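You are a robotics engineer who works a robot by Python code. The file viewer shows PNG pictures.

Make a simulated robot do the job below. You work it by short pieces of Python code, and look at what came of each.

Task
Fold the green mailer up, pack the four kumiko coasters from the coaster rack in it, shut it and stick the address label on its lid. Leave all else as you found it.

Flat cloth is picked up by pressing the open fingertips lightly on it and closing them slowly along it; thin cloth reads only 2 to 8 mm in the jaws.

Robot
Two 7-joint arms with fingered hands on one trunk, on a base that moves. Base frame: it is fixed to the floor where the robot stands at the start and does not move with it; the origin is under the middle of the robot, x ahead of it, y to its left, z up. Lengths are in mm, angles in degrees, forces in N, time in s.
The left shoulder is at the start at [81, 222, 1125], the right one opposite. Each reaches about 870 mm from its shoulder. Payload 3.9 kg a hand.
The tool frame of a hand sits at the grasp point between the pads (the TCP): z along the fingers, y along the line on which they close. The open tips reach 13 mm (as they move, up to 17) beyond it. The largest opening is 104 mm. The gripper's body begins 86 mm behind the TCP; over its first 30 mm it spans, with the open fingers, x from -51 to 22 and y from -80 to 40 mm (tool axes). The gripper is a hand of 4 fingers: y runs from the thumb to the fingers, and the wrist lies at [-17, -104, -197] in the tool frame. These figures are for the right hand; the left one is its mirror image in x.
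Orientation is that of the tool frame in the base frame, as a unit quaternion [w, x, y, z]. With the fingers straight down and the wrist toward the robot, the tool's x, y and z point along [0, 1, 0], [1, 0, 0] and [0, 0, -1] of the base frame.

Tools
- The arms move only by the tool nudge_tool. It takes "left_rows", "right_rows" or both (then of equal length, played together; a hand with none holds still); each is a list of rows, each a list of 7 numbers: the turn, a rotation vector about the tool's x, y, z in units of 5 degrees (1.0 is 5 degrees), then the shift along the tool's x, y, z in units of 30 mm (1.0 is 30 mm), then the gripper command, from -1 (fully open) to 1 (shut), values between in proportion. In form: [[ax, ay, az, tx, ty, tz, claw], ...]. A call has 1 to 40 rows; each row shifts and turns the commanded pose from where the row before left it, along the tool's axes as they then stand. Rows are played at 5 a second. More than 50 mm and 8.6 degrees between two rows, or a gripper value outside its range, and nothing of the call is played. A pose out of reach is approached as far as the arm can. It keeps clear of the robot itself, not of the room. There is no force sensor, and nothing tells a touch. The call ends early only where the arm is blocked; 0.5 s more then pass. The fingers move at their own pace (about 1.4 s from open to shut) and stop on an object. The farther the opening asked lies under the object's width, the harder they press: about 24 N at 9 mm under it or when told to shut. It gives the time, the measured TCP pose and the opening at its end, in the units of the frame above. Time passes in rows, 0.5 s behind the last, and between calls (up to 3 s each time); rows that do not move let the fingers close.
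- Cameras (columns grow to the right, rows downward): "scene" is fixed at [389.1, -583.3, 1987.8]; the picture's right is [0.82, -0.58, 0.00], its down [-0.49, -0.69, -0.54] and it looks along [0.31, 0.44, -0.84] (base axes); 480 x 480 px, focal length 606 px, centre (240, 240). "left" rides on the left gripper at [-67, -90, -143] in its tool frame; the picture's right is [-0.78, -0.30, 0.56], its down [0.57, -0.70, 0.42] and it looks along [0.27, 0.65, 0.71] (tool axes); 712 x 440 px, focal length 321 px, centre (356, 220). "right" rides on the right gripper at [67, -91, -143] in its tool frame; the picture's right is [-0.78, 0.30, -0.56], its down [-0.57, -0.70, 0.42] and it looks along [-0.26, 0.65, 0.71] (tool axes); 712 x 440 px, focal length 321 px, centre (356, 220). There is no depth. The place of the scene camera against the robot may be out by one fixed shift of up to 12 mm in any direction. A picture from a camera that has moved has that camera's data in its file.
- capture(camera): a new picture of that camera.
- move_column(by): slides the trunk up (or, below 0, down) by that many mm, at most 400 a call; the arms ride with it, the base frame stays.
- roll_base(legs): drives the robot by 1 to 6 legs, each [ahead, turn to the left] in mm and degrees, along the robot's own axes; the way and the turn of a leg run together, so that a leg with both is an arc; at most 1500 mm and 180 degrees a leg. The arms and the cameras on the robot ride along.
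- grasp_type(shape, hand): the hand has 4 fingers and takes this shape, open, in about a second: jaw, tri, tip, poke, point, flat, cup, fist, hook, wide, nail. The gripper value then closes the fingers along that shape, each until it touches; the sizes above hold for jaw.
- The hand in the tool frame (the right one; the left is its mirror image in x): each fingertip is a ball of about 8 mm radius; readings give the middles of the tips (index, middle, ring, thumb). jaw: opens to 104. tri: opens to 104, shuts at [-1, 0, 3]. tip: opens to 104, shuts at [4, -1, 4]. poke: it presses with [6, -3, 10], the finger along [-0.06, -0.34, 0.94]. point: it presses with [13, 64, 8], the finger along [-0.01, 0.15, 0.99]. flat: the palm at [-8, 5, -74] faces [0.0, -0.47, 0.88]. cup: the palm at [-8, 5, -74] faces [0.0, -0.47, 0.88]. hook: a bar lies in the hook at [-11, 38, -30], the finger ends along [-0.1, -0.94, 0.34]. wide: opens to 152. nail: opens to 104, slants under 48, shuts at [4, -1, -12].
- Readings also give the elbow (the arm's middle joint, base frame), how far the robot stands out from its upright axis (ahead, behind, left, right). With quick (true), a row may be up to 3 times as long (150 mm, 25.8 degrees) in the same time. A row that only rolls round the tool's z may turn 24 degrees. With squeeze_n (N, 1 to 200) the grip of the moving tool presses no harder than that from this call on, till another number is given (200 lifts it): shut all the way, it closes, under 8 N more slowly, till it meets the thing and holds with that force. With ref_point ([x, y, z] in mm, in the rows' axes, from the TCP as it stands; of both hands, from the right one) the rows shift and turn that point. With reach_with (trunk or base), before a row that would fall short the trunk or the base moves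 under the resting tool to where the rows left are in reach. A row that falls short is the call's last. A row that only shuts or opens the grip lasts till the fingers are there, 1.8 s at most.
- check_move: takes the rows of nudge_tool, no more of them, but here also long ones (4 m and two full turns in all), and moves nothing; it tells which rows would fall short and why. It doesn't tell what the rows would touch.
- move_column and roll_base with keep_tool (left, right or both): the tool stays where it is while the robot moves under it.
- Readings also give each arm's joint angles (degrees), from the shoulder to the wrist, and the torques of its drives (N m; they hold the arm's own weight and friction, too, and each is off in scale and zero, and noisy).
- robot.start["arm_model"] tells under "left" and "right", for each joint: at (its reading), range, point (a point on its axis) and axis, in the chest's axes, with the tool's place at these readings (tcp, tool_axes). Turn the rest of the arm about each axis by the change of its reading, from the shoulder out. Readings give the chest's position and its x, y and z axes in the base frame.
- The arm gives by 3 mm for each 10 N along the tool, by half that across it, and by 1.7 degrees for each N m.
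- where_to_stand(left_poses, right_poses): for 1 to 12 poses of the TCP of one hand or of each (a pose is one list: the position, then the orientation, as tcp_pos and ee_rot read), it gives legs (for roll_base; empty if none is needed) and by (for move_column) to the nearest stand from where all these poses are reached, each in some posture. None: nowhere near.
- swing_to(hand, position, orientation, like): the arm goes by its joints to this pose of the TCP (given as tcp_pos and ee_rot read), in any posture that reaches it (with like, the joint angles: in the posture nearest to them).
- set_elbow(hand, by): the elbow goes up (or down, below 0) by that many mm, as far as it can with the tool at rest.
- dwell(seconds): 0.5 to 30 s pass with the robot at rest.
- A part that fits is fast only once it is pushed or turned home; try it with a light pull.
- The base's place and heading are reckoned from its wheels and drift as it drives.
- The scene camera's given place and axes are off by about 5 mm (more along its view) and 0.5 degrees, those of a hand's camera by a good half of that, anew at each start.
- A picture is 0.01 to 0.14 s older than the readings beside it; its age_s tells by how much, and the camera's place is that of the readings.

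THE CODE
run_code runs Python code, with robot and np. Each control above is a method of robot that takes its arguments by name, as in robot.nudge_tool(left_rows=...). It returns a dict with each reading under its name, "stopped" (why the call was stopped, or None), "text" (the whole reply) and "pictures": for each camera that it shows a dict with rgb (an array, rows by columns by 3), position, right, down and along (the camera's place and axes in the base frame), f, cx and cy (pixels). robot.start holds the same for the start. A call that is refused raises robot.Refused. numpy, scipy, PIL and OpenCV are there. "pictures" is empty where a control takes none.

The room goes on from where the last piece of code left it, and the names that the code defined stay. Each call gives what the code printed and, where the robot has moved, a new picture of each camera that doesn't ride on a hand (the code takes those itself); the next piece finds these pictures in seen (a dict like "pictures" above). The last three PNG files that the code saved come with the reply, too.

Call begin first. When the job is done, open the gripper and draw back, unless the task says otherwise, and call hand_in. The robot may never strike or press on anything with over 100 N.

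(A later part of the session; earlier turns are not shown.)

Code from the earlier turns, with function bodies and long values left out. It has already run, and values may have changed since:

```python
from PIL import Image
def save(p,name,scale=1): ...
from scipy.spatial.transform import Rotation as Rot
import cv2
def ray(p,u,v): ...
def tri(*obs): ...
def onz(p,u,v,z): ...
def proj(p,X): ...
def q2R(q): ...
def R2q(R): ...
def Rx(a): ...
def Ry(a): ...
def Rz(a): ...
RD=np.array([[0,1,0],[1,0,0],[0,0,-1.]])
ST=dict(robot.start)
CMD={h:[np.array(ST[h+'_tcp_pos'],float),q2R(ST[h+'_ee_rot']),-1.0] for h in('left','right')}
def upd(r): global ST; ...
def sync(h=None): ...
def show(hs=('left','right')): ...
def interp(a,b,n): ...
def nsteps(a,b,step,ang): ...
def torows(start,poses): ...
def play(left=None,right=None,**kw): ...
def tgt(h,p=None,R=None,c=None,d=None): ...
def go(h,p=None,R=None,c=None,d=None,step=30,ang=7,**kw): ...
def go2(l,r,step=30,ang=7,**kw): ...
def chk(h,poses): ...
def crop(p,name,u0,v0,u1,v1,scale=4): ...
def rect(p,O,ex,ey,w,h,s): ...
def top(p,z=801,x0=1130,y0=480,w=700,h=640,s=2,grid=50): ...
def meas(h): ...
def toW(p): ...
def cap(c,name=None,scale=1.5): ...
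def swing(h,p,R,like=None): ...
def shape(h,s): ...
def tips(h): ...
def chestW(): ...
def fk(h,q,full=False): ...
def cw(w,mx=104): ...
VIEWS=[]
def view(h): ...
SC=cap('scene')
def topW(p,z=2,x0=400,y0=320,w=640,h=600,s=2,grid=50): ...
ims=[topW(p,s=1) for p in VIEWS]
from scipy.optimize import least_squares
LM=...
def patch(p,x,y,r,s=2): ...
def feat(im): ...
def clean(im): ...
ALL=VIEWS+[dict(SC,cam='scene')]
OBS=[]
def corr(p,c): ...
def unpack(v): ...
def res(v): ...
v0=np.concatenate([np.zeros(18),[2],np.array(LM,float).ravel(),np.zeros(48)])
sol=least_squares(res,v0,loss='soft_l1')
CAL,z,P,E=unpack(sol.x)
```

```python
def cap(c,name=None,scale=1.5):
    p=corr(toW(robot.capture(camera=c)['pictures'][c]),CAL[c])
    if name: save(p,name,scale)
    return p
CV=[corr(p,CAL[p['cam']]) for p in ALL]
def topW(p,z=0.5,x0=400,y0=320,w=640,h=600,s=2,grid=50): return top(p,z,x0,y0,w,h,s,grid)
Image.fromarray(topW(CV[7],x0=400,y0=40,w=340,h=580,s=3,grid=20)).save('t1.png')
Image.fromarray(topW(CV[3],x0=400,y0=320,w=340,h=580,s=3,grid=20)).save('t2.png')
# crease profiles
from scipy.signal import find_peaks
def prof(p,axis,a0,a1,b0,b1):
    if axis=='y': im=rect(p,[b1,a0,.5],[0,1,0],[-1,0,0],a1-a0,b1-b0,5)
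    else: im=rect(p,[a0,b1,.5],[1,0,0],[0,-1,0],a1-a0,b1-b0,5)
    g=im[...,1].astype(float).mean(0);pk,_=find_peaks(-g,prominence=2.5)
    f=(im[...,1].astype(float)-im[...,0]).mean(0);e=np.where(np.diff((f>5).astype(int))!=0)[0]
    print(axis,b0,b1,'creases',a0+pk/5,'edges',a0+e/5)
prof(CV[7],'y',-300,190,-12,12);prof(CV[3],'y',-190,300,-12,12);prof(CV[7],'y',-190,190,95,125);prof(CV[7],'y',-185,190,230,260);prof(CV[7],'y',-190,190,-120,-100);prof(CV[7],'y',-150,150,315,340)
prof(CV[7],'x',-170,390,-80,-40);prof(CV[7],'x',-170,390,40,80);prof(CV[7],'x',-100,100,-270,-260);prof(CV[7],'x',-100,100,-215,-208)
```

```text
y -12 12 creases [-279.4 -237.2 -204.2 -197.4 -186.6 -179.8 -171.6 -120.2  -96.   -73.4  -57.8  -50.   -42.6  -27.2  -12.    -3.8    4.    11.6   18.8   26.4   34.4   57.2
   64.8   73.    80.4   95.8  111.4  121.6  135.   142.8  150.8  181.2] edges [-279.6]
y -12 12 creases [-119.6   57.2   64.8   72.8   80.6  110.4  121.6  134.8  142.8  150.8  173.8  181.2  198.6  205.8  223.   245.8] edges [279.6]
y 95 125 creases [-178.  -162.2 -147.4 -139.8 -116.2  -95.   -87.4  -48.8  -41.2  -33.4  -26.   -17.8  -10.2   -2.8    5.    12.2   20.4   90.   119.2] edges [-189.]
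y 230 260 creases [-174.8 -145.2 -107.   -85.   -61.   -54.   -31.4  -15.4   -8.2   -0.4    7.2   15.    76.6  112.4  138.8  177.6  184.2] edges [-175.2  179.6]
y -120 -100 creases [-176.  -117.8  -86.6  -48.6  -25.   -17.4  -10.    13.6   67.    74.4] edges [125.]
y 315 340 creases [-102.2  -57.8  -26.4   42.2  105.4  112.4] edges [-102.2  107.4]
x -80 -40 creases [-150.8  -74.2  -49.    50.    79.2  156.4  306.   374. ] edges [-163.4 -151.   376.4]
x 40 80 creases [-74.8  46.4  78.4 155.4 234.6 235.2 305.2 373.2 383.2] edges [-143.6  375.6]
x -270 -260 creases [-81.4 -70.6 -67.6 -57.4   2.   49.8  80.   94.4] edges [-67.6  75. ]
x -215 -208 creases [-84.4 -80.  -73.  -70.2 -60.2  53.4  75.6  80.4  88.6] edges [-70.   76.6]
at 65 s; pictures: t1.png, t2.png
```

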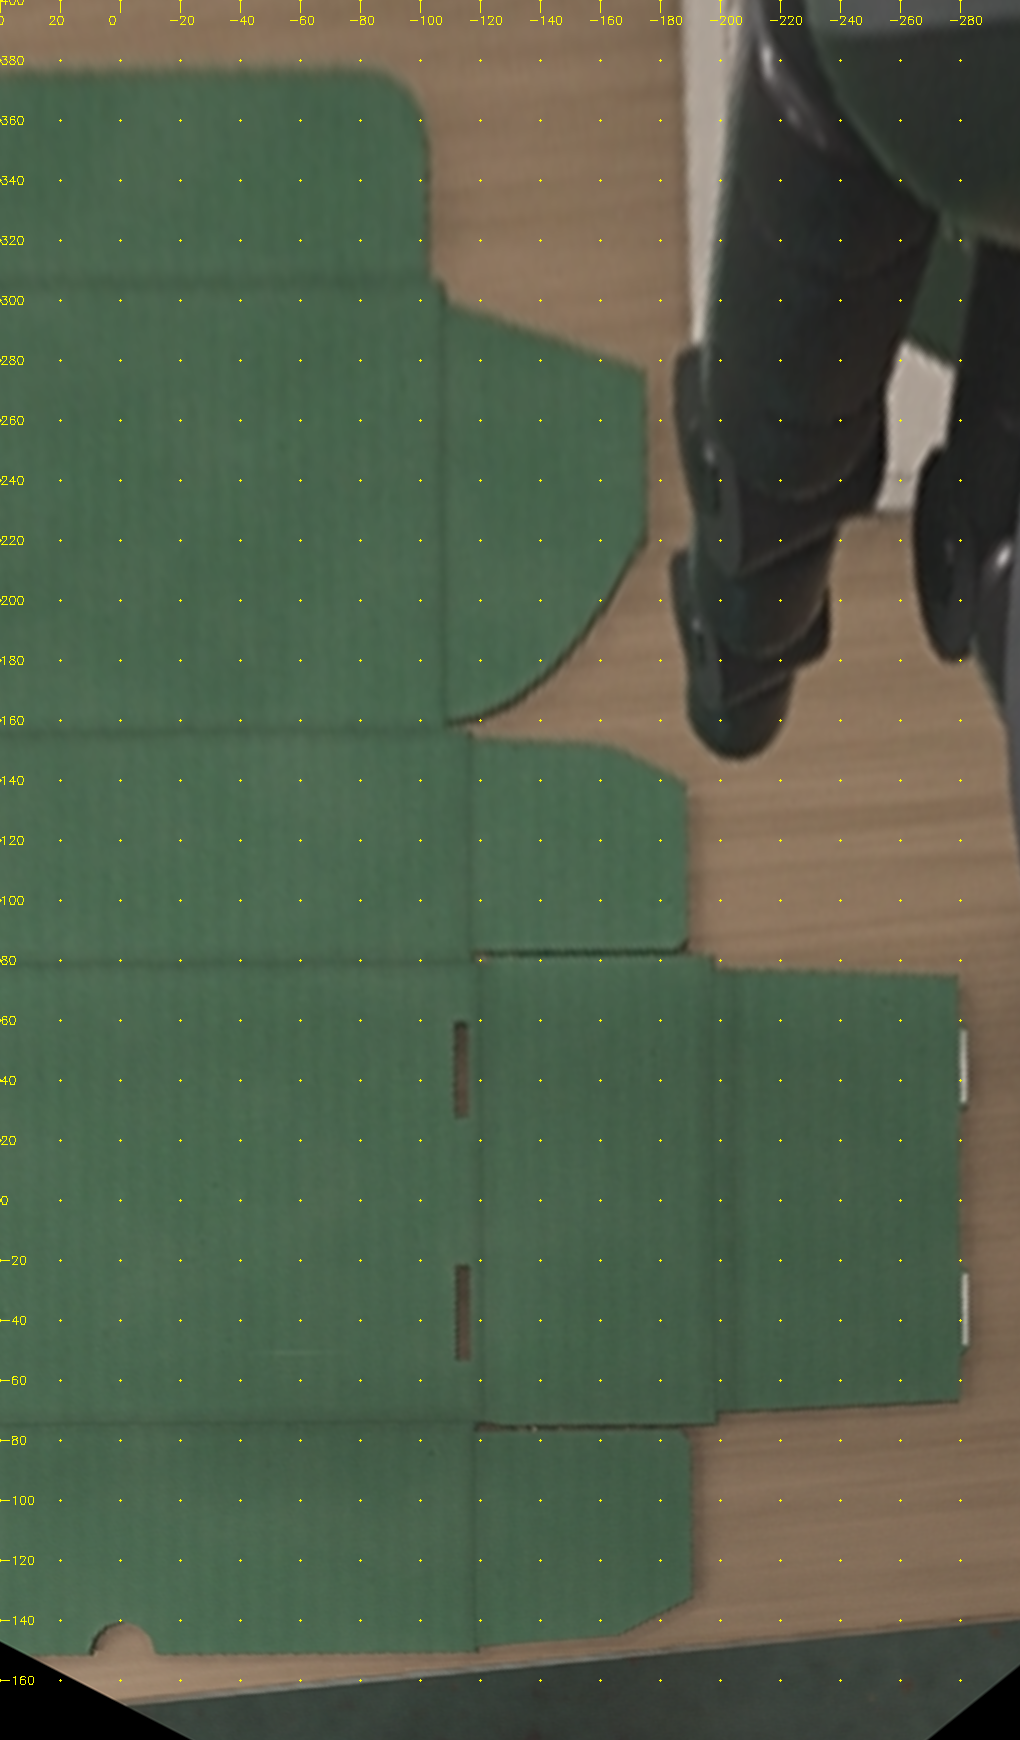

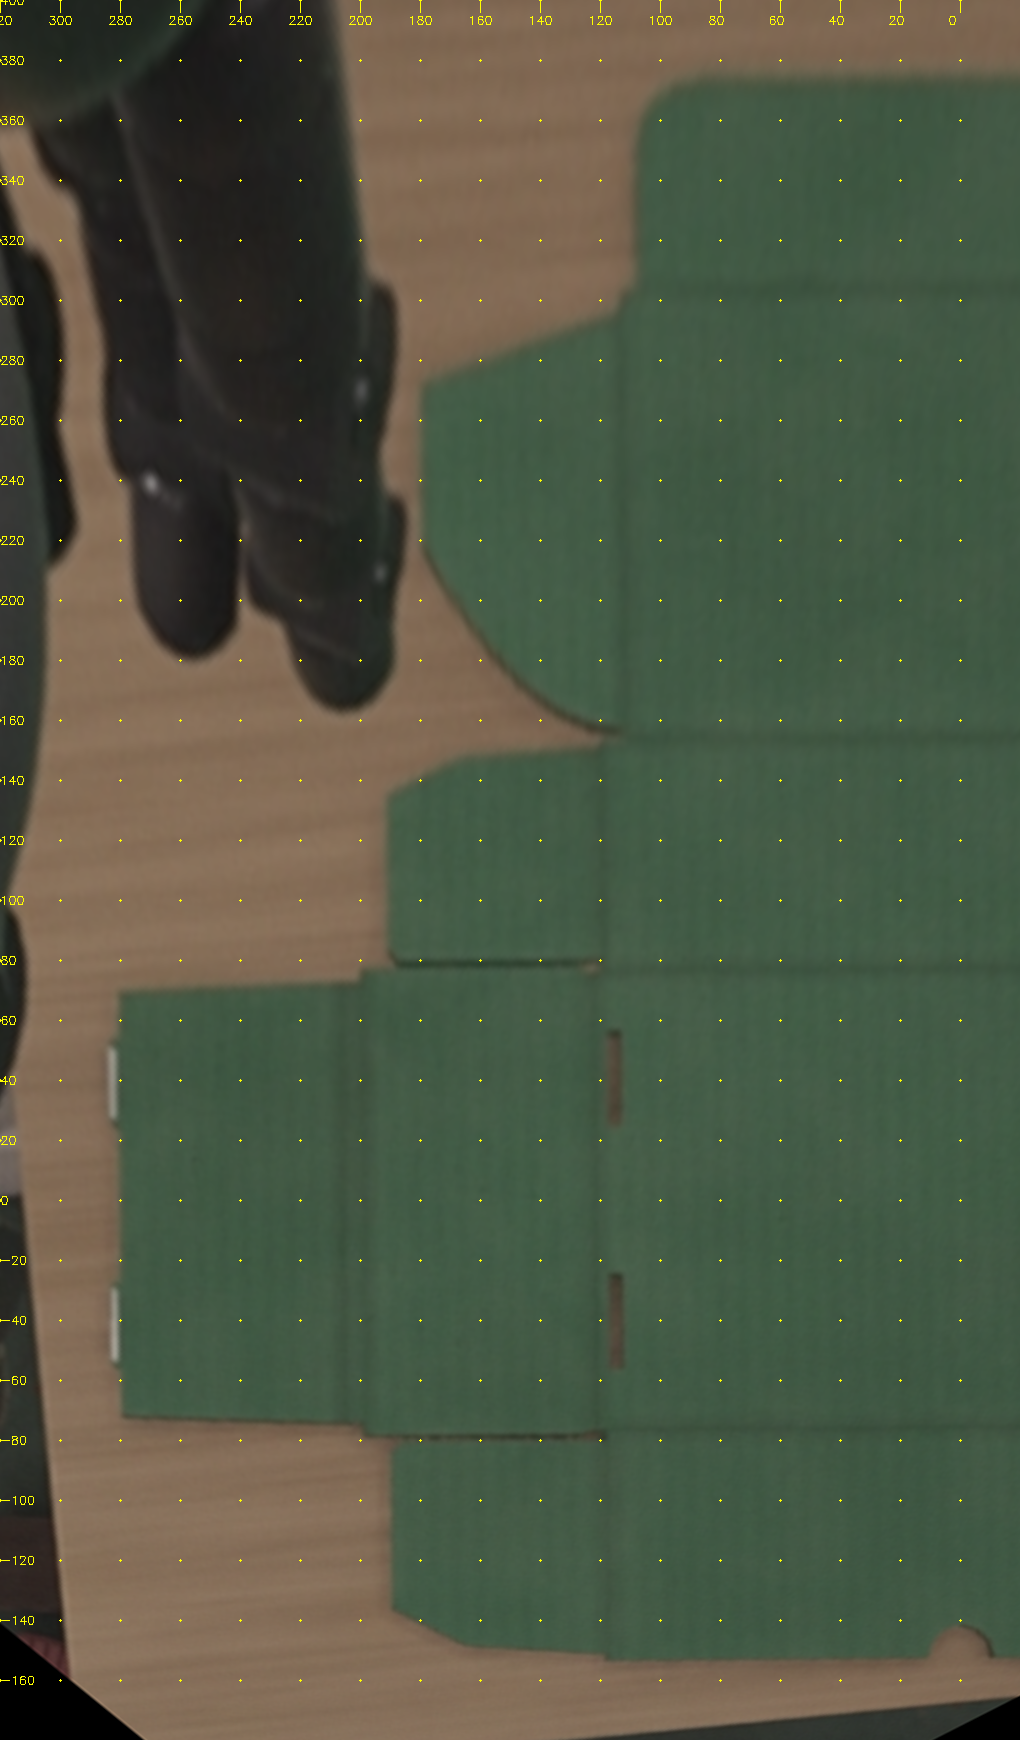

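```python
BOX=dict(x=2.,y=.6,z=-0.5,yaw=.45,F=0,B=0,L=0,T=0,**{k+s:0 for k in('EF','EB','S','P','I','W') for s in 'lr'})
def Tm(R=np.eye(3),t=(0,0,0)):
    M=np.eye(4);M[:3,:3]=R;M[:3,3]=t;return M
def frames(b):
    # each panel: local x runs away from its hinge, y along the hinge, z = inner face
    B0=Tm(Rz(b['yaw'])@Ry(b.get('pitch',0))@Rx(b.get('roll',0)),(b['x'],b['y'],b['z']));f={'floor':B0}
    def ch(par,t,az,a): return par@Tm(Rz(az)@Ry(-a),t)
    f['F']=ch(B0,(-76.6,0,0),180,b['F']);f['B']=ch(B0,(76.6,0,0),0,b['B'])
    f['L']=ch(f['B'],(77.2,0,0),0,b['L']);f['T']=ch(f['L'],(149.7,0,0),0,b['T'])
    for s,g in(('l',1),('r',-1)):
        f['EF'+s]=ch(f['F'],(0,-g*117.8,0),-g*90,b['EF'+s]);f['EB'+s]=ch(f['B'],(0,g*117.8,0),g*90,b['EB'+s])
        f['W'+s]=ch(f['L'],(0,g*109.7,0),g*90,b['W'+s])
        f['S'+s]=ch(B0,(0,g*120.8,0),g*90,b['S'+s]);f['P'+s]=ch(f['S'+s],(77.2,0,0),0,b['P'+s]);f['I'+s]=ch(f['P'+s],(7,0,0),0,b['I'+s])
    return f
POLY={'floor':[(-76.6,-120.8),(76.6,-120.8),(76.6,120.8),(-76.6,120.8)],'F':[(0,-118),(76.5,-118),(76.5,-10),(69.5,-7),(66.5,0),(69.5,7),(76.5,10),(76.5,118),(0,118)],'B':[(0,-118),(77.2,-118),(77.2,118),(0,118)],
 'L':[(0,-109.7),(149.7,-109.7),(149.7,109.7),(0,109.7)],'T':[(0,-104.8),(48,-104.8),(63,-99),(69.5,-84),(69.5,84),(63,99),(48,104.8),(0,104.8)]}
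ear=[(0,2.5),(69,2.5),(72,5.5),(72,58.5),(49,70.5),(0,74.5)];wing=[(0,2),(14,4),(28,12),(42,25),(55,43),(67.5,63),(67.5,118.5),(0,142.5)]
for s,g in(('l',1),('r',-1)):
    POLY['EF'+s]=[(a,g*b) for a,b in ear];POLY['EB'+s]=[(a,-g*b) for a,b in ear];POLY['W'+s]=[(a,-g*b) for a,b in wing]
    POLY['S'+s]=[(0,-77.5),(77.2,-77.5),(77.2,77.5),(0,77.5)];POLY['P'+s]=[(0,-73.3),(7,-73.3),(7,73.3),(0,73.3)]
    POLY['I'+s]=[(0,-73.3),(74.8,-71),(74.8,-52),(77.3,-52),(77.3,-28),(74.8,-28),(74.8,28),(77.3,28),(77.3,52),(74.8,52),(74.8,71),(0,73.3)]
def pt(k,a,b,c=0,box=None): return (frames(box or BOX)[k]@np.array([a,b,c,1.]))[:3]
def overlay(p,box=None,s=2,only=None,gamma=0.8,pts=()):
    im=cv2.resize(np.asarray(p['rgb']).astype(np.uint8),None,fx=s,fy=s,interpolation=cv2.INTER_CUBIC)
    im=((im/255.)**gamma*255).astype(np.uint8);f=frames(box or BOX)
    for k,P in POLY.items():
        if only is not None and k not in only: continue
        X=[(f[k]@np.array([a,b,0,1.]))[:3] for a,b in P]
        for a,b in zip(X,X[1:]+X[:1]):
            if min((a-p['position'])@p['along'],(b-p['position'])@p['along'])<15: continue
            cv2.line(im,tuple(int(x) for x in proj(p,a)*s),tuple(int(x) for x in proj(p,b)*s),(255,230,0),1,cv2.LINE_AA)
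    for X in pts: cv2.circle(im,tuple(int(x) for x in proj(p,X)*s),4,(255,0,0),-1)
    return im
def ov(c,name=None,s=2,**kw):
    p=cap(c);im=overlay(p,s=s,**kw)
    if c=='scene': im=im[int(40*s):int(400*s),0:int(400*s)]
    Image.fromarray(im).save(name or c+'.png');return p
def jac(h):
    p,Q,pts,axs=fk(h,ST[h+'_joint angles'],True);cp,cR=chestW()
    return np.vstack([cR@np.cross(axs,(p-pts)/1000).T,cR@axs.T])
def force(h,t0):
    J=jac(h)[:3];return -np.linalg.lstsq(J.T,np.array(ST[h+'_joint torques'])-t0,rcond=None)[0]
def fix(h,n=2,tol=0.8):
    # free air only: bring the measured position onto the aim
    want=CMD[h][0].copy()
    for i in range(n):
        e=want-meas(h)[0]
        if np.abs(e).max()<tol: break
        go(h,d=e)
    CMD[h][0]=want
def down(h,n,step=1.5,d=(0,0,-1)):
    t0=None
    for i in range(n):
        go(h,d=np.array(d)*step)
        if t0 is None: t0=np.array(ST[h+'_joint torques'])
        print('cmd',CMD[h][0],'meas',meas(h)[0],'F',force(h,t0),'tipz',tips(h)[:,2])
shape('right','jaw');shape('left','nail')
go2(tgt('left',[-60,230,150],Ry(-20)@RD,cw(46)),tgt('right',[30,-55,120],Rz(75)@RD,cw(55)))
go('right',p=[30,-55,25]);fix('right');show();print(ST['right_fingertips'],ST['left_fingertips'])
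down('right',9)
```

```text
left p [-60.5 229.9 149.7] err [-0.5 -0.1 -0.3] rerr [-0.2  0.1  0.1] w 45.8 q [-20.   22.4 -16.7 141.7  -7.2 -62.8  26.8]
right p [ 30.6 -54.6  24.3] err [ 0.6  0.4 -0.7] rerr [ 0.3 -0.3 -0.2] w 54.9 q [ 25.7  21.1 -28.2  92.9  54.9 -74.6 -39.6]
t 72.1 stopped None
[[9.8, 34.6, 4.2], [-11.2, 34.3, 4.4], [-33.3, 36.1, 1.5], [0.3, -35.6, 2.8]] [[-9.9, 29.9, -11.9], [11.6, -2.6, -46.2], [30.1, -7.2, -53.6], [-0.7, -32.3, -13.5]]
cmd [ 30.  -55.   23.5] meas [ 32.9 -56.4  21.9] F [-0. -0. -0.] tipz [17.8 17.7 20.7 19. ]
cmd [ 30. -55.  22.] meas [ 32.1 -57.6  21.8] F [ 0.2 -1.8  0.5] tipz [17.7 17.6 20.6 18.9]
cmd [ 30.  -55.   20.5] meas [ 31.9 -57.3  19.3] F [-0.5 -2.2  1.5] tipz [15.2 15.1 18.1 16.4]
cmd [ 30. -55.  19.] meas [ 32.3 -57.5  19.7] F [-0.1 -1.6  0.6] tipz [15.6 15.5 18.5 16.8]
cmd [ 30.  -55.   17.5] meas [ 32.3 -57.5  19.6] F [-0.7 -2.   0.9] tipz [15.6 15.5 18.4 16.6]
cmd [ 30. -55.  16.] meas [ 30.9 -58.3  17.1] F [-1.4 -1.2  0.5] tipz [13.1 13.  15.9 14.1]
cmd [ 30.  -55.   14.5] meas [ 31.9 -57.1  16.5] F [-1.5 -2.5  2.9] tipz [12.5 12.4 15.3 13.5]
cmd [ 30. -55.  13.] meas [ 31.9 -56.8  16.3] F [-0.1 -1.6  3. ] tipz [12.2 12.1 15.1 13.3]
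cmd [ 30.  -55.   11.5] meas [ 33.1 -57.1  15.4] F [4.1 0.9 3.3] tipz [11.2 11.  14.  12.6]
at 77 s; pictures: scene
```

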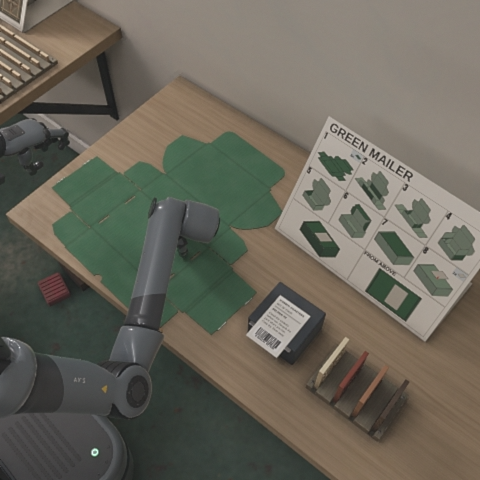

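```python
tq0=np.array(ST['right_joint torques'])
for i in range(4):
    go('right',d=[0,0,-2]);print('cmd',CMD['right'][0],'meas',meas('right')[0],'F',force('right',tq0),'tipz',tips('right')[:,2],ST['right_fingertips'],ST['stopped'])
a=ov('right')
```

```text
cmd [ 30.  -55.    9.5] meas [ 33.2 -56.8  15.3] F [-2.9 -2.8  3.8] tipz [11.1 10.9 13.9 12. ] [[9.8, 34.6, 4.2], [-11.2, 34.3, 4.4], [-33.3, 36.1, 1.5], [-0.5, -37.0, 3.3]] None
cmd [ 30.  -55.    7.5] meas [ 33.1 -56.7  14.9] F [-1.  -1.9  5.5] tipz [10.9 10.8 13.8 12.7] [[9.8, 34.6, 4.2], [-11.2, 34.3, 4.4], [-33.3, 36.1, 1.5], [-0.5, -37.3, 1.9]] None
cmd [ 30.  -55.    5.5] meas [ 33.  -56.7  15.2] F [2.3 0.3 7.2] tipz [11.  10.9 14.  11.8] [[9.8, 34.6, 4.2], [-11.2, 34.3, 4.4], [-33.3, 36.1, 1.5], [-0.1, -36.2, 3.3]] None
cmd [ 30.  -55.    3.5] meas [ 33.  -57.   15.1] F [-1.7 -1.1 10.7] tipz [11.  10.9 13.9 11.6] [[9.8, 34.6, 4.2], [-11.2, 34.3, 4.4], [-33.3, 36.1, 1.5], [-0.1, -36.2, 3.3]] None
at 79 s; pictures: scene, right.png
```

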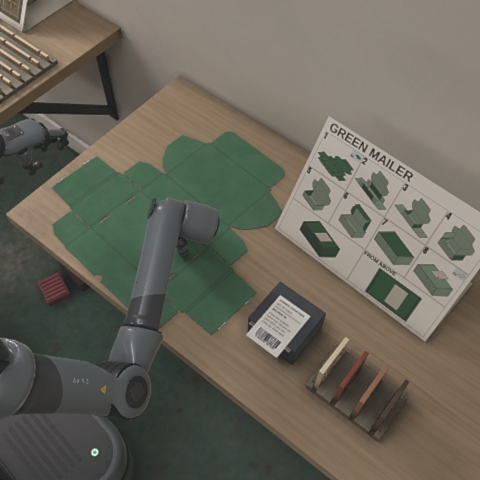

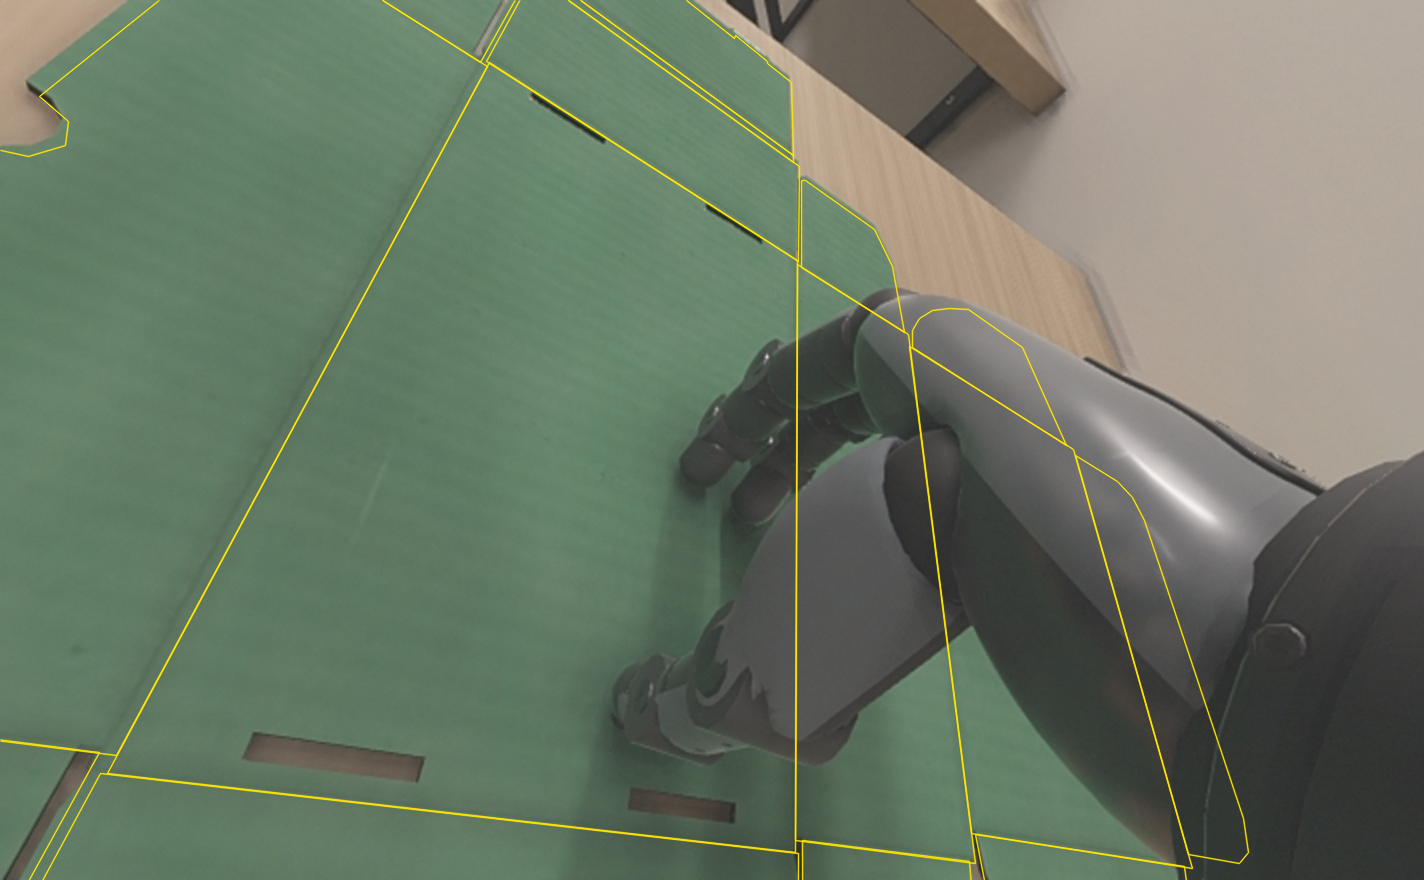

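```python
go('right',R=CMD['right'][1]@Rx(2))
def at(h,X,R,i=None,off=None):
    o=np.array(ST[h+'_fingertips'][i]) if off is None else np.array(off,float)
    return np.array(X,float)-R@o
Rl=Ry(-10)@RD
P=at('left',[-166,85,30],Rl,3)
chk('left',[[P+[0,0,80],Rl],[P,Rl],[P-[0,0,20],Rl]])
go('left',p=P+[0,0,80],R=Rl);go('left',p=P);fix('left');show();print(tips('left'))
a=ov('left');b=ov('right')
```

```text
every row is in reach
left fingertips at the last pose, as now bent (base frame): [[552.0, 212.0, 820.0], [511.0, 226.0, 847.0], [502.0, 244.0, 855.0], [491.0, 210.0, 810.0]]
left p [-132.1   85.    21.7] err [-0.3 -0.7 -0.6] rerr [-0.  -0.2  0.1] w 45.8 q [-24.8  14.3 -43.8 124.4 -36.5 -60.2  44.6]
right p [ 32.4 -55.5  15.9] err [ 2.4 -0.5 12.4] rerr [ 1.6 -0.9 -0.1] w 55.0 q [ 26.2  20.7 -28.9  90.8  54.5 -73.6 -40.4]
t 84.3 stopped None
[[-104.8   75.2   38.7]
 [-142.9   96.6   66.7]
 [-148.7  115.1   73.2]
 [-166.3   84.3   29.3]]
at 84 s; pictures: scene, left.png, right.png
```

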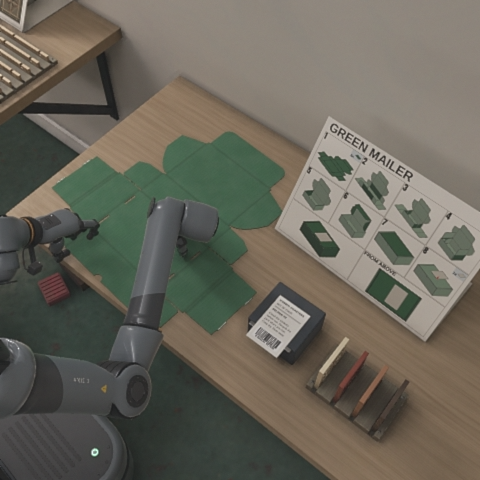

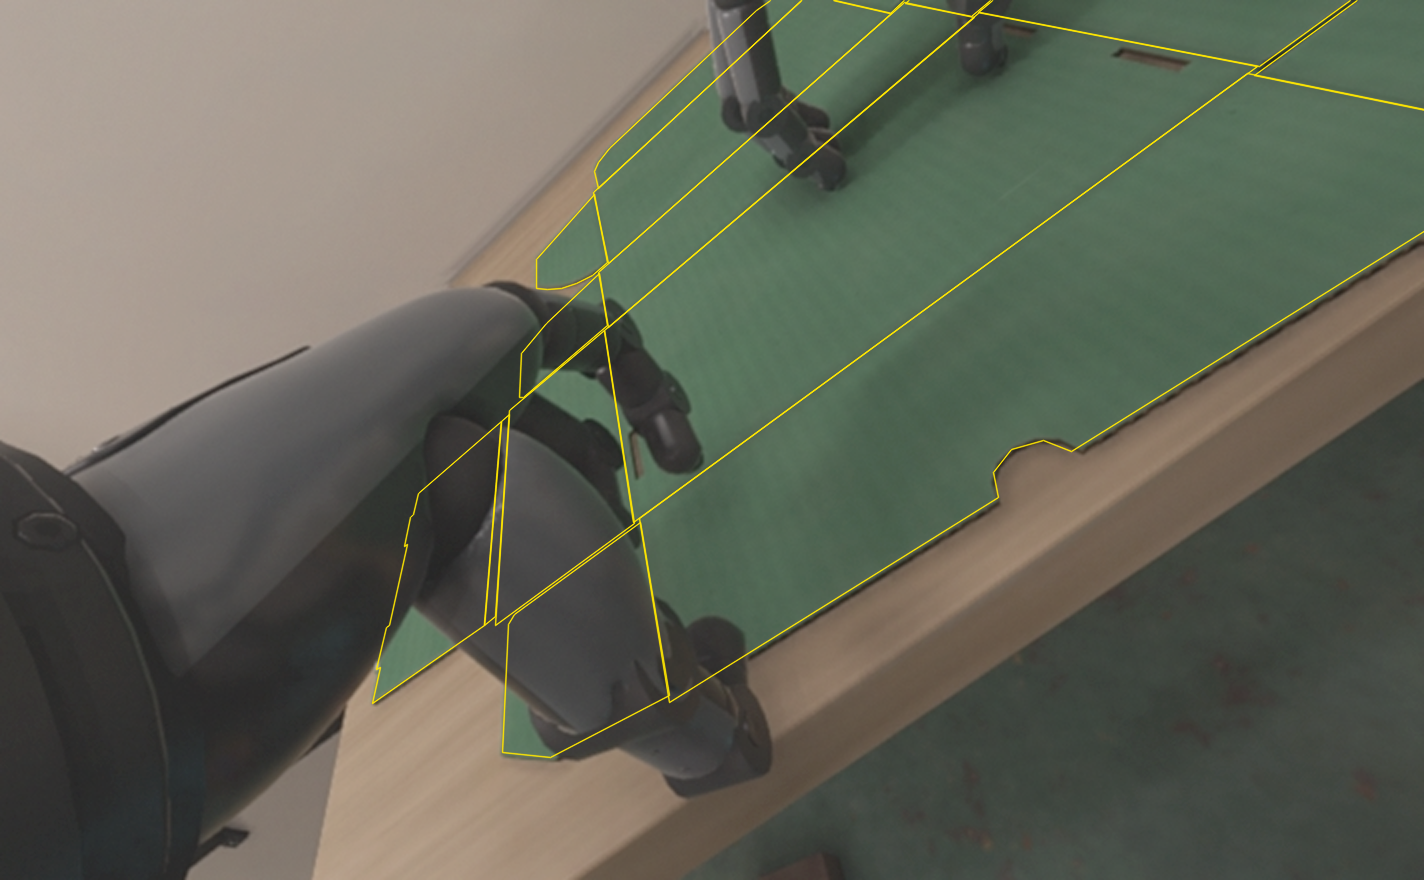

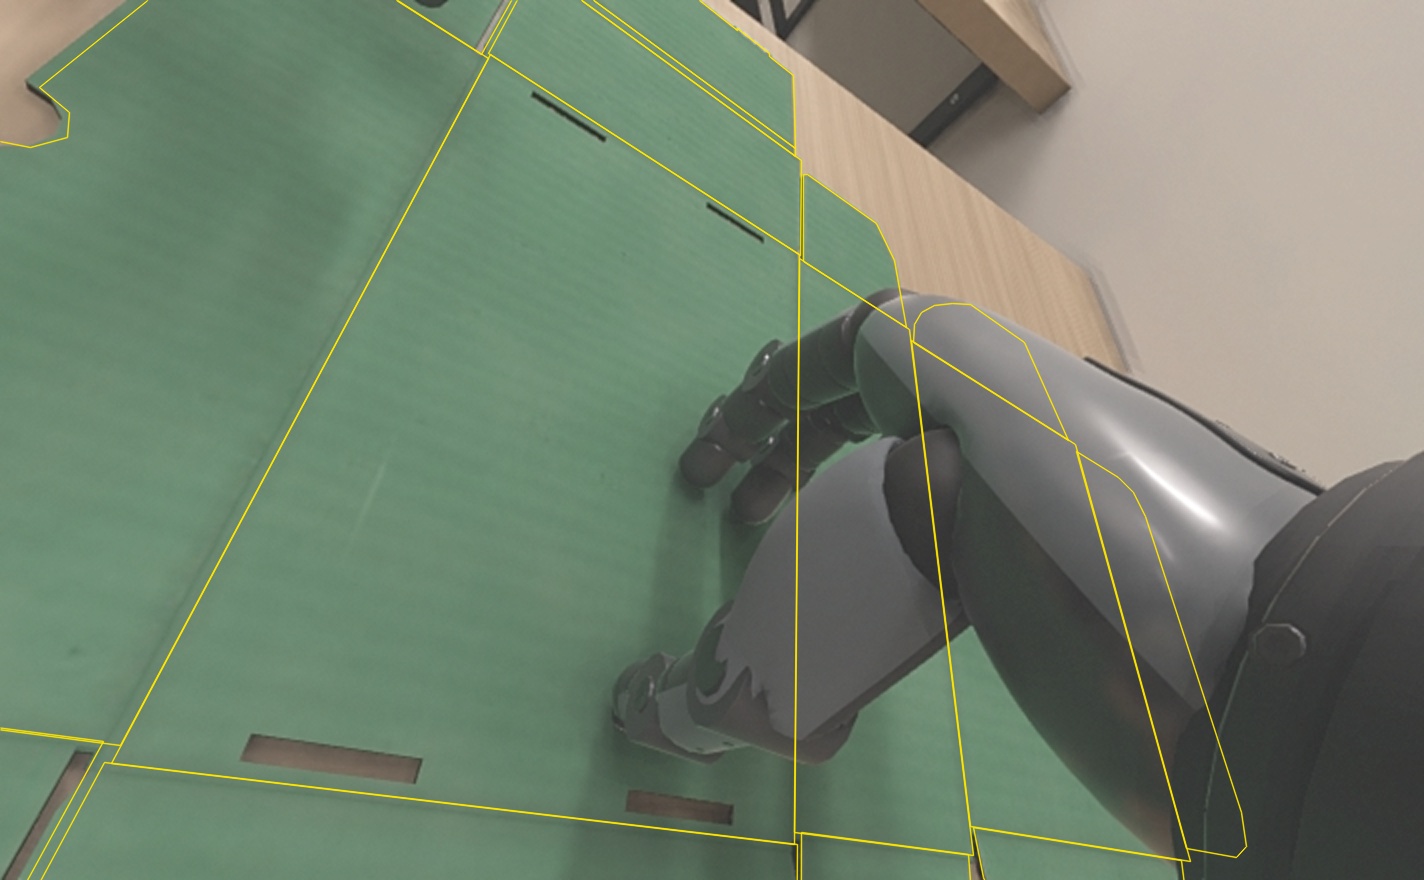

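```python
go('left',d=[3,0,-14],step=10)
down('left',7,1.5)
print(tips('left'))
```

```text
cmd [-128.8   85.7    6.8] meas [-129.7   84.7    7.1] F [-0. -0. -0.] tipz [24.1 52.1 58.6 14.7]
cmd [-128.8   85.7    5.3] meas [-128.5   84.3    6.2] F [0.3 1.  0. ] tipz [23.2 51.2 57.7 13.8]
cmd [-128.8   85.7    3.8] meas [-128.1   85.4    4.4] F [ 2.4 -0.7 -0.7] tipz [21.4 49.4 55.9 12. ]
cmd [-128.8   85.7    2.3] meas [-126.4   84.5    1.9] F [ 0.7 -0.4 -0.4] tipz [18.9 46.9 53.4  9.5]
cmd [-128.8   85.7    0.8] meas [-127.3   83.9    2.2] F [-0.2  0.2  1.3] tipz [19.2 47.2 53.7  9.8]
cmd [-128.8   85.7   -0.7] meas [-127.7   83.8    1.9] F [-0.6  0.9  3.4] tipz [18.8 46.9 53.3  9.6]
cmd [-128.8   85.7   -2.2] meas [-127.7   83.9    1.7] F [-1.4  0.5  5.8] tipz [18.6 46.7 53.1  9.4]
[[-100.3   74.    18.6]
 [-138.2   95.6   46.7]
 [-144.1  114.1   53.1]
 [-161.8   83.2    9.4]]
at 90 s; pictures: scene
```

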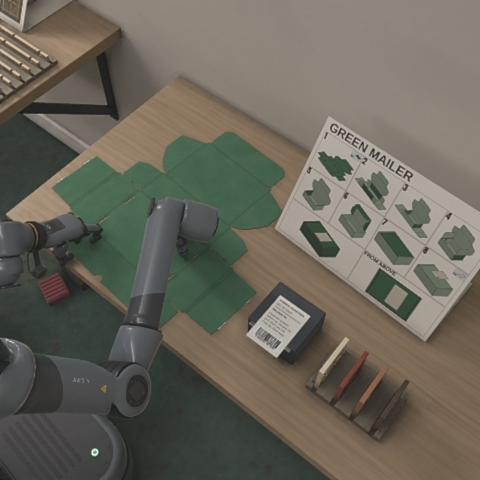

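```python
go('left',d=[0,0,1.5])
tq0=np.array(ST['left_joint torques'])
for i in range(6):
    go('left',d=[2,0,0]);print('cmd',CMD['left'][0],'meas',meas('left')[0],'F',force('left',tq0),'thumb',tips('left')[3],ST['left_fingertips'][3])
a=ov('left')
```

```text
cmd [-126.8   85.7   -0.7] meas [-126.4   83.5    2.6] F [-1.3  1.3  0.7] thumb [-161.    83.1    9.3] [-0.5, -32.9, -12.6]
cmd [-124.8   85.7   -0.7] meas [-126.1   83.7    2.9] F [-2.2  1.1 -0.8] thumb [-159.2   83.7    9.8] [0.0, -31.5, -12.5]
cmd [-122.8   85.7   -0.7] meas [-125.4   83.     2.2] F [-5.7  0.8 -1.2] thumb [-159.8   83.     9.2] [0.0, -32.7, -12.8]
cmd [-120.8   85.7   -0.7] meas [-123.2   84.9    0.9] F [-8.6  1.8 -0.1] thumb [-157.3   84.4    8.1] [-0.4, -32.4, -12.9]
cmd [-118.8   85.7   -0.7] meas [-122.7   84.9    0.7] F [-8.   1.5 -0.8] thumb [-156.8   84.4    7.9] [-0.4, -32.4, -12.9]
cmd [-116.8   85.7   -0.7] meas [-119.6   85.6    2. ] F [-7.3  3.1 -1.4] thumb [-151.6   86.     8.9] [0.4, -30.3, -12.3]
at 95 s; pictures: scene, left.png
```

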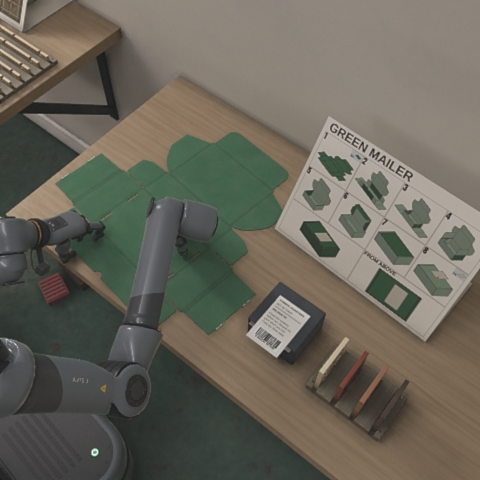

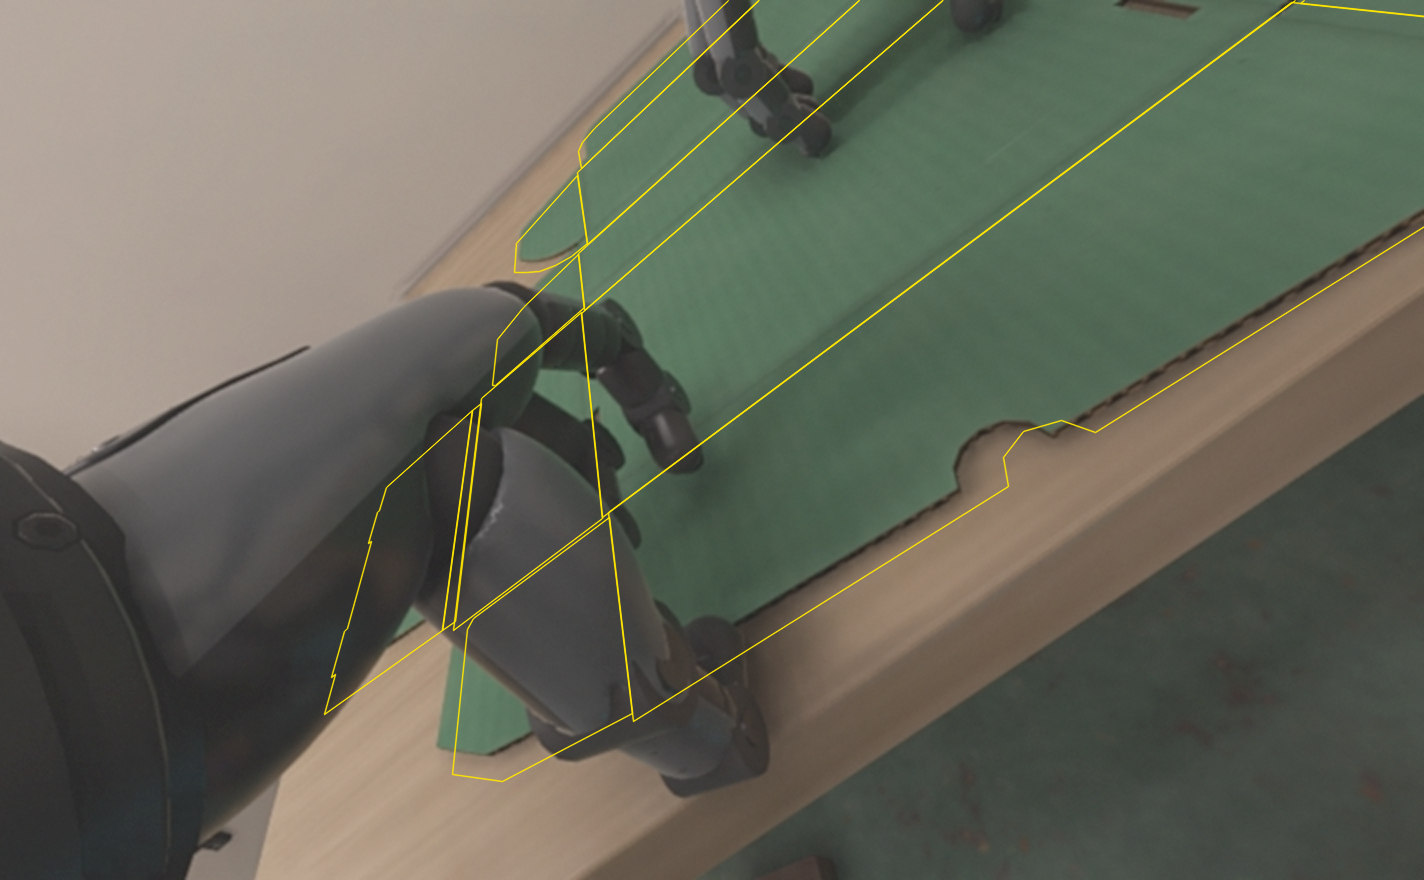

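```python
for i in range(3):
    go('left',d=[0,0,4.5]);print('cmd',CMD['left'][0],'meas',meas('left')[0],'F',force('left',tq0),'thumb',tips('left')[3],ST['left_fingertips'][3])
a=ov('left')
```

```text
cmd [-116.8   85.7    3.8] meas [-119.2   86.     3.1] F [-5.1  3.7 -4.8] thumb [-153.    85.1    9.5] [-0.9, -32.2, -12.1]
cmd [-116.8   85.7    8.3] meas [-119.3   85.6    5.4] F [-3.9  2.3 -6.4] thumb [-152.    84.2   12.5] [-1.4, -31.0, -12.6]
cmd [-116.8   85.7   12.8] meas [-118.    86.8   10.9] F [-6.6  2.9 -4.9] thumb [-150.7   85.4   18. ] [-1.4, -31.0, -12.6]
at 97 s; pictures: scene, left.png
```

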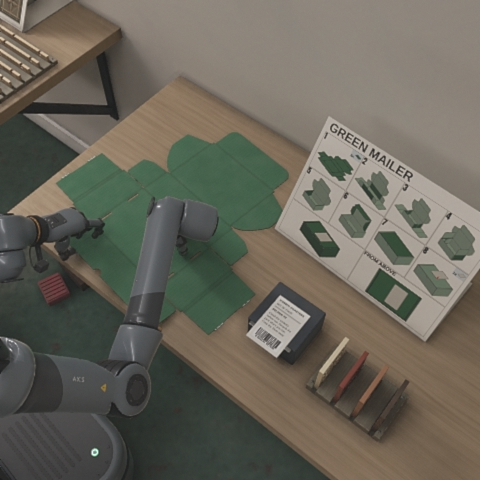

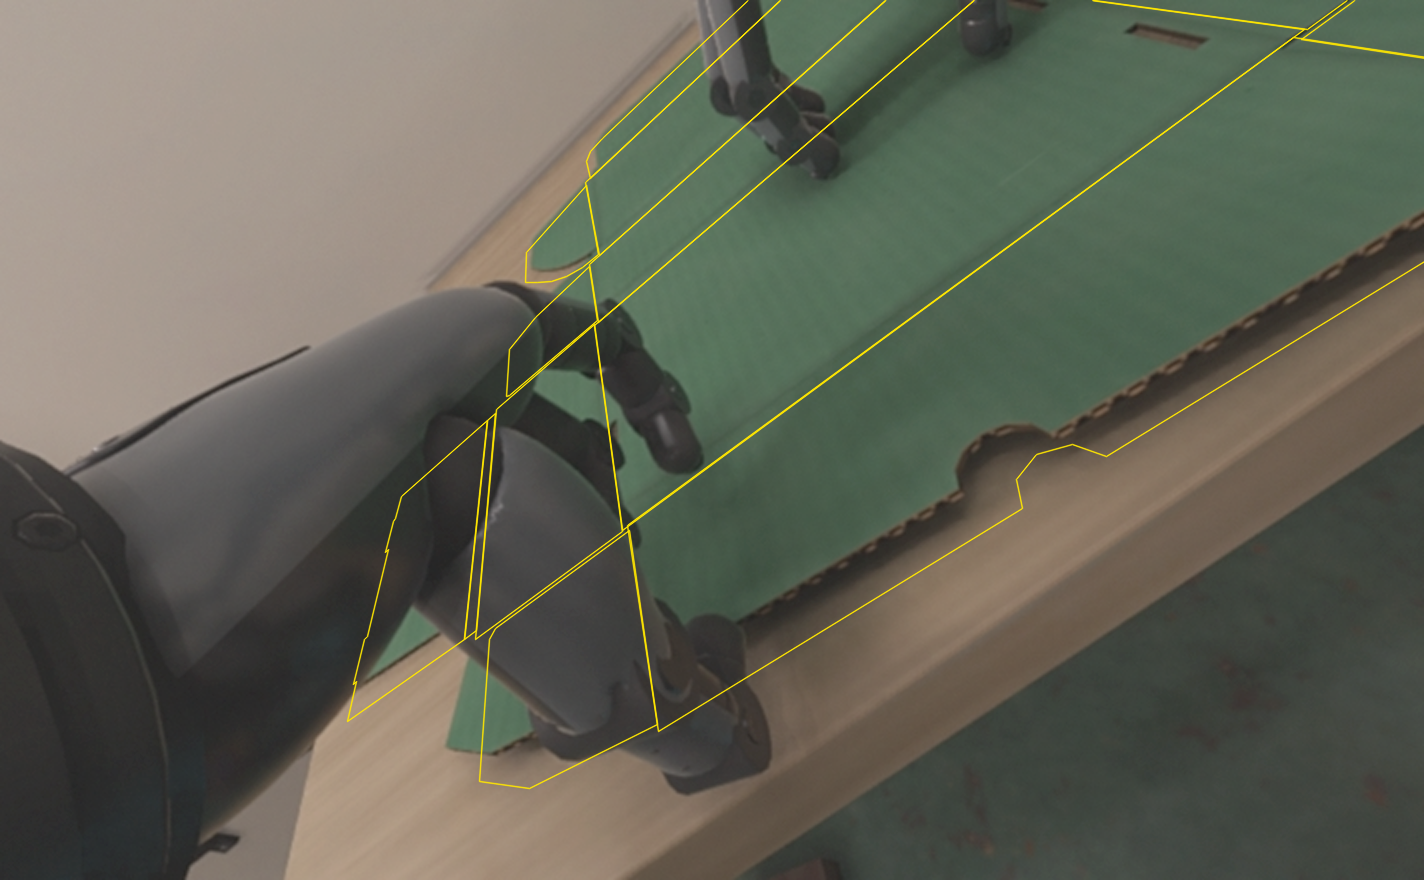

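```python
def fit(obs,keys,box=None,verbose=True):
    # obs: (picture, u, v, panel, a, b[, c]) with u,v in picture pixels
    b=dict(box or BOX)
    def f(v):
        bb=dict(b,**dict(zip(keys,v)));fr=frames(bb)
        return np.concatenate([proj(o[0],(fr[o[3]]@np.array([o[4],o[5],o[6] if len(o)>6 else 0,1.]))[:3])-np.array(o[1:3]) for o in obs]+[(v-np.array([b.get(k,0) for k in keys]))*0.002])
    s=least_squares(f,[b.get(k,0) for k in keys]);b.update(dict(zip(keys,[round(float(x),1) for x in s.x])))
    if verbose: print({k:b[k] for k in keys},'res',s.fun[:2*len(obs)])
    return b
BOX=fit([(a,1165/2,36/2,'floor',-40.5,-114,0),(a,957/2,490/2,'F',76.5,-10,1),(a,1055/2,432/2,'F',76.5,10,1),(a,535/2,268/2,'Wl',0,-2,1)][:3]+[(a,630/2,497/2,'floor',-76.6,106,1)][:0],['x','y','yaw','F'])
def arc(h,off,H,ax,C0,dth,n,rot=1.0,dr=0):
    # carry tool point 'off' about the axis (H,ax) by dth degrees; the tool turns by rot*dth
    p0,R0,c=CMD[h];ax=np.array(ax,float);ax/=np.linalg.norm(ax);H=np.array(H,float);off=np.array(off,float)
    C=p0+R0@off;shift=C-np.array(C0) if C0 is not None else np.zeros(3);v=C-shift-H;va=ax*(v@ax);vr=v-va;out=[]
    for i in range(1,n+1):
        Q=Rot.from_rotvec(ax*np.radians(dth*i/n)).as_matrix();Rn=Rot.from_rotvec(ax*np.radians(rot*dth*i/n)).as_matrix()@R0
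        out.append([H+va+Q@vr*(1+dr*i/n/np.linalg.norm(vr))+shift-Rn@off,Rn,c])
    return out
off=np.array([-1.,-32,-12.6])+meas('left')[1].T@np.array([4.5,0,-7])
C0=meas('left')[0]+meas('left')[1]@off;print(C0,pt('F',76.5,-85),pt('F',0,-85))
```

```text
{'x': 4.4, 'y': 2.9, 'yaw': -1.4, 'F': 9.0} res [ 0.8  2.2  3.5 -2.1 -3.   1.3]
[-147.2   85.8   10.8] [-145.6   91.6   11.5] [-70.1  89.7  -0.5]
at 97 s; pictures: none, as the robot has not moved
```

```python
ax=frames(BOX)['floor'][:3,1]
seq=arc('left',off,[-71,86,0],ax,C0,22,6,rot=0.8)
play(left=seq);show(['left']);print(force('left',tq0))
BOX['F']=31;a=ov('left','a.png')
```

```text
left p [-109.3   82.9   33.3] err [-0.7 -2.6  1.6] rerr [-0.1  0.1  0.2] w 45.4 q [ -6.2  13.1 -40.  122.8 -12.9 -87.3  39.2]
t 99.1 stopped None
[-4.8  2.1 -5. ]
at 99 s; pictures: scene, a.png
```

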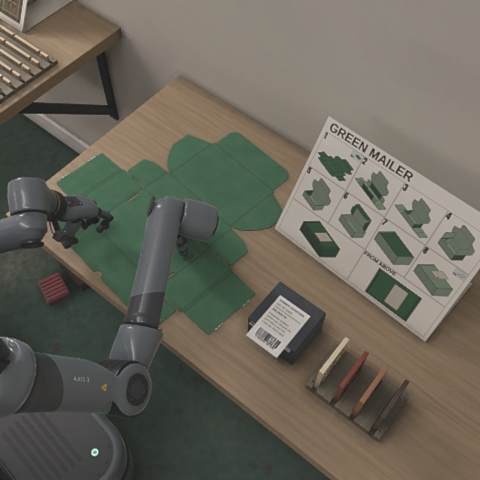

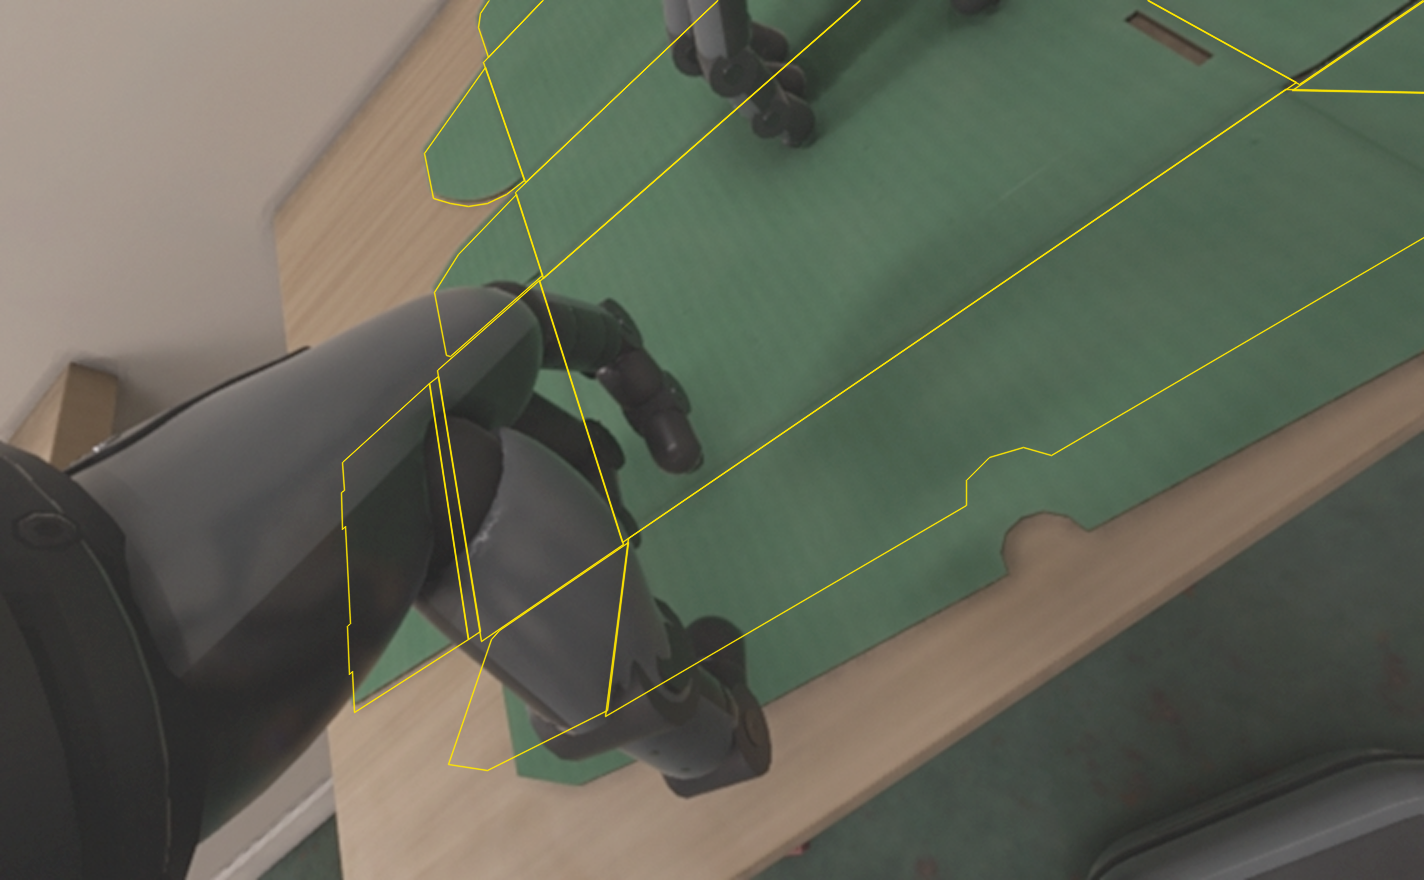

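```python
BOX['F']=0
def press(h,z,extra,verbose=True):
    # go straight down to TCP height z (contact), then 'extra' mm of aim beyond it
    sync(h);p=CMD[h][0].copy();p[2]=z+3;go(h,p=p,step=12)
    t0=np.array(ST[h+'_joint torques']);p=p.copy();p[2]=z-extra;go(h,p=p,step=4)
    if verbose: print(h,'press meas',meas(h)[0],'F',force(h,t0),'tipz',tips(h)[:,2])
go('left',d=[-30,0,20]);go('left',R=Ry(-8)@RD)
go('right',d=[0,0,30]);sync('right')
go('right',p=[35,-20,35],R=Rz(90)@RD,c=cw(95));go('right');fix('right');print(ST['right_fingertips'])
press('right',13,17)
a=ov('left','a.png');b=ov('right','b.png')
```

```text
[[11.6, 54.8, 4.3], [-10.9, 55.8, 4.2], [-34.0, 54.8, 0.8], [-0.1, -55.9, 1.2]]
right press meas [ 35.9 -17.5  13.6] F [ 3.1  0.9 21.5] tipz [10.3 12.2 14.9 10.3]
at 106 s; pictures: scene, a.png, b.png
```

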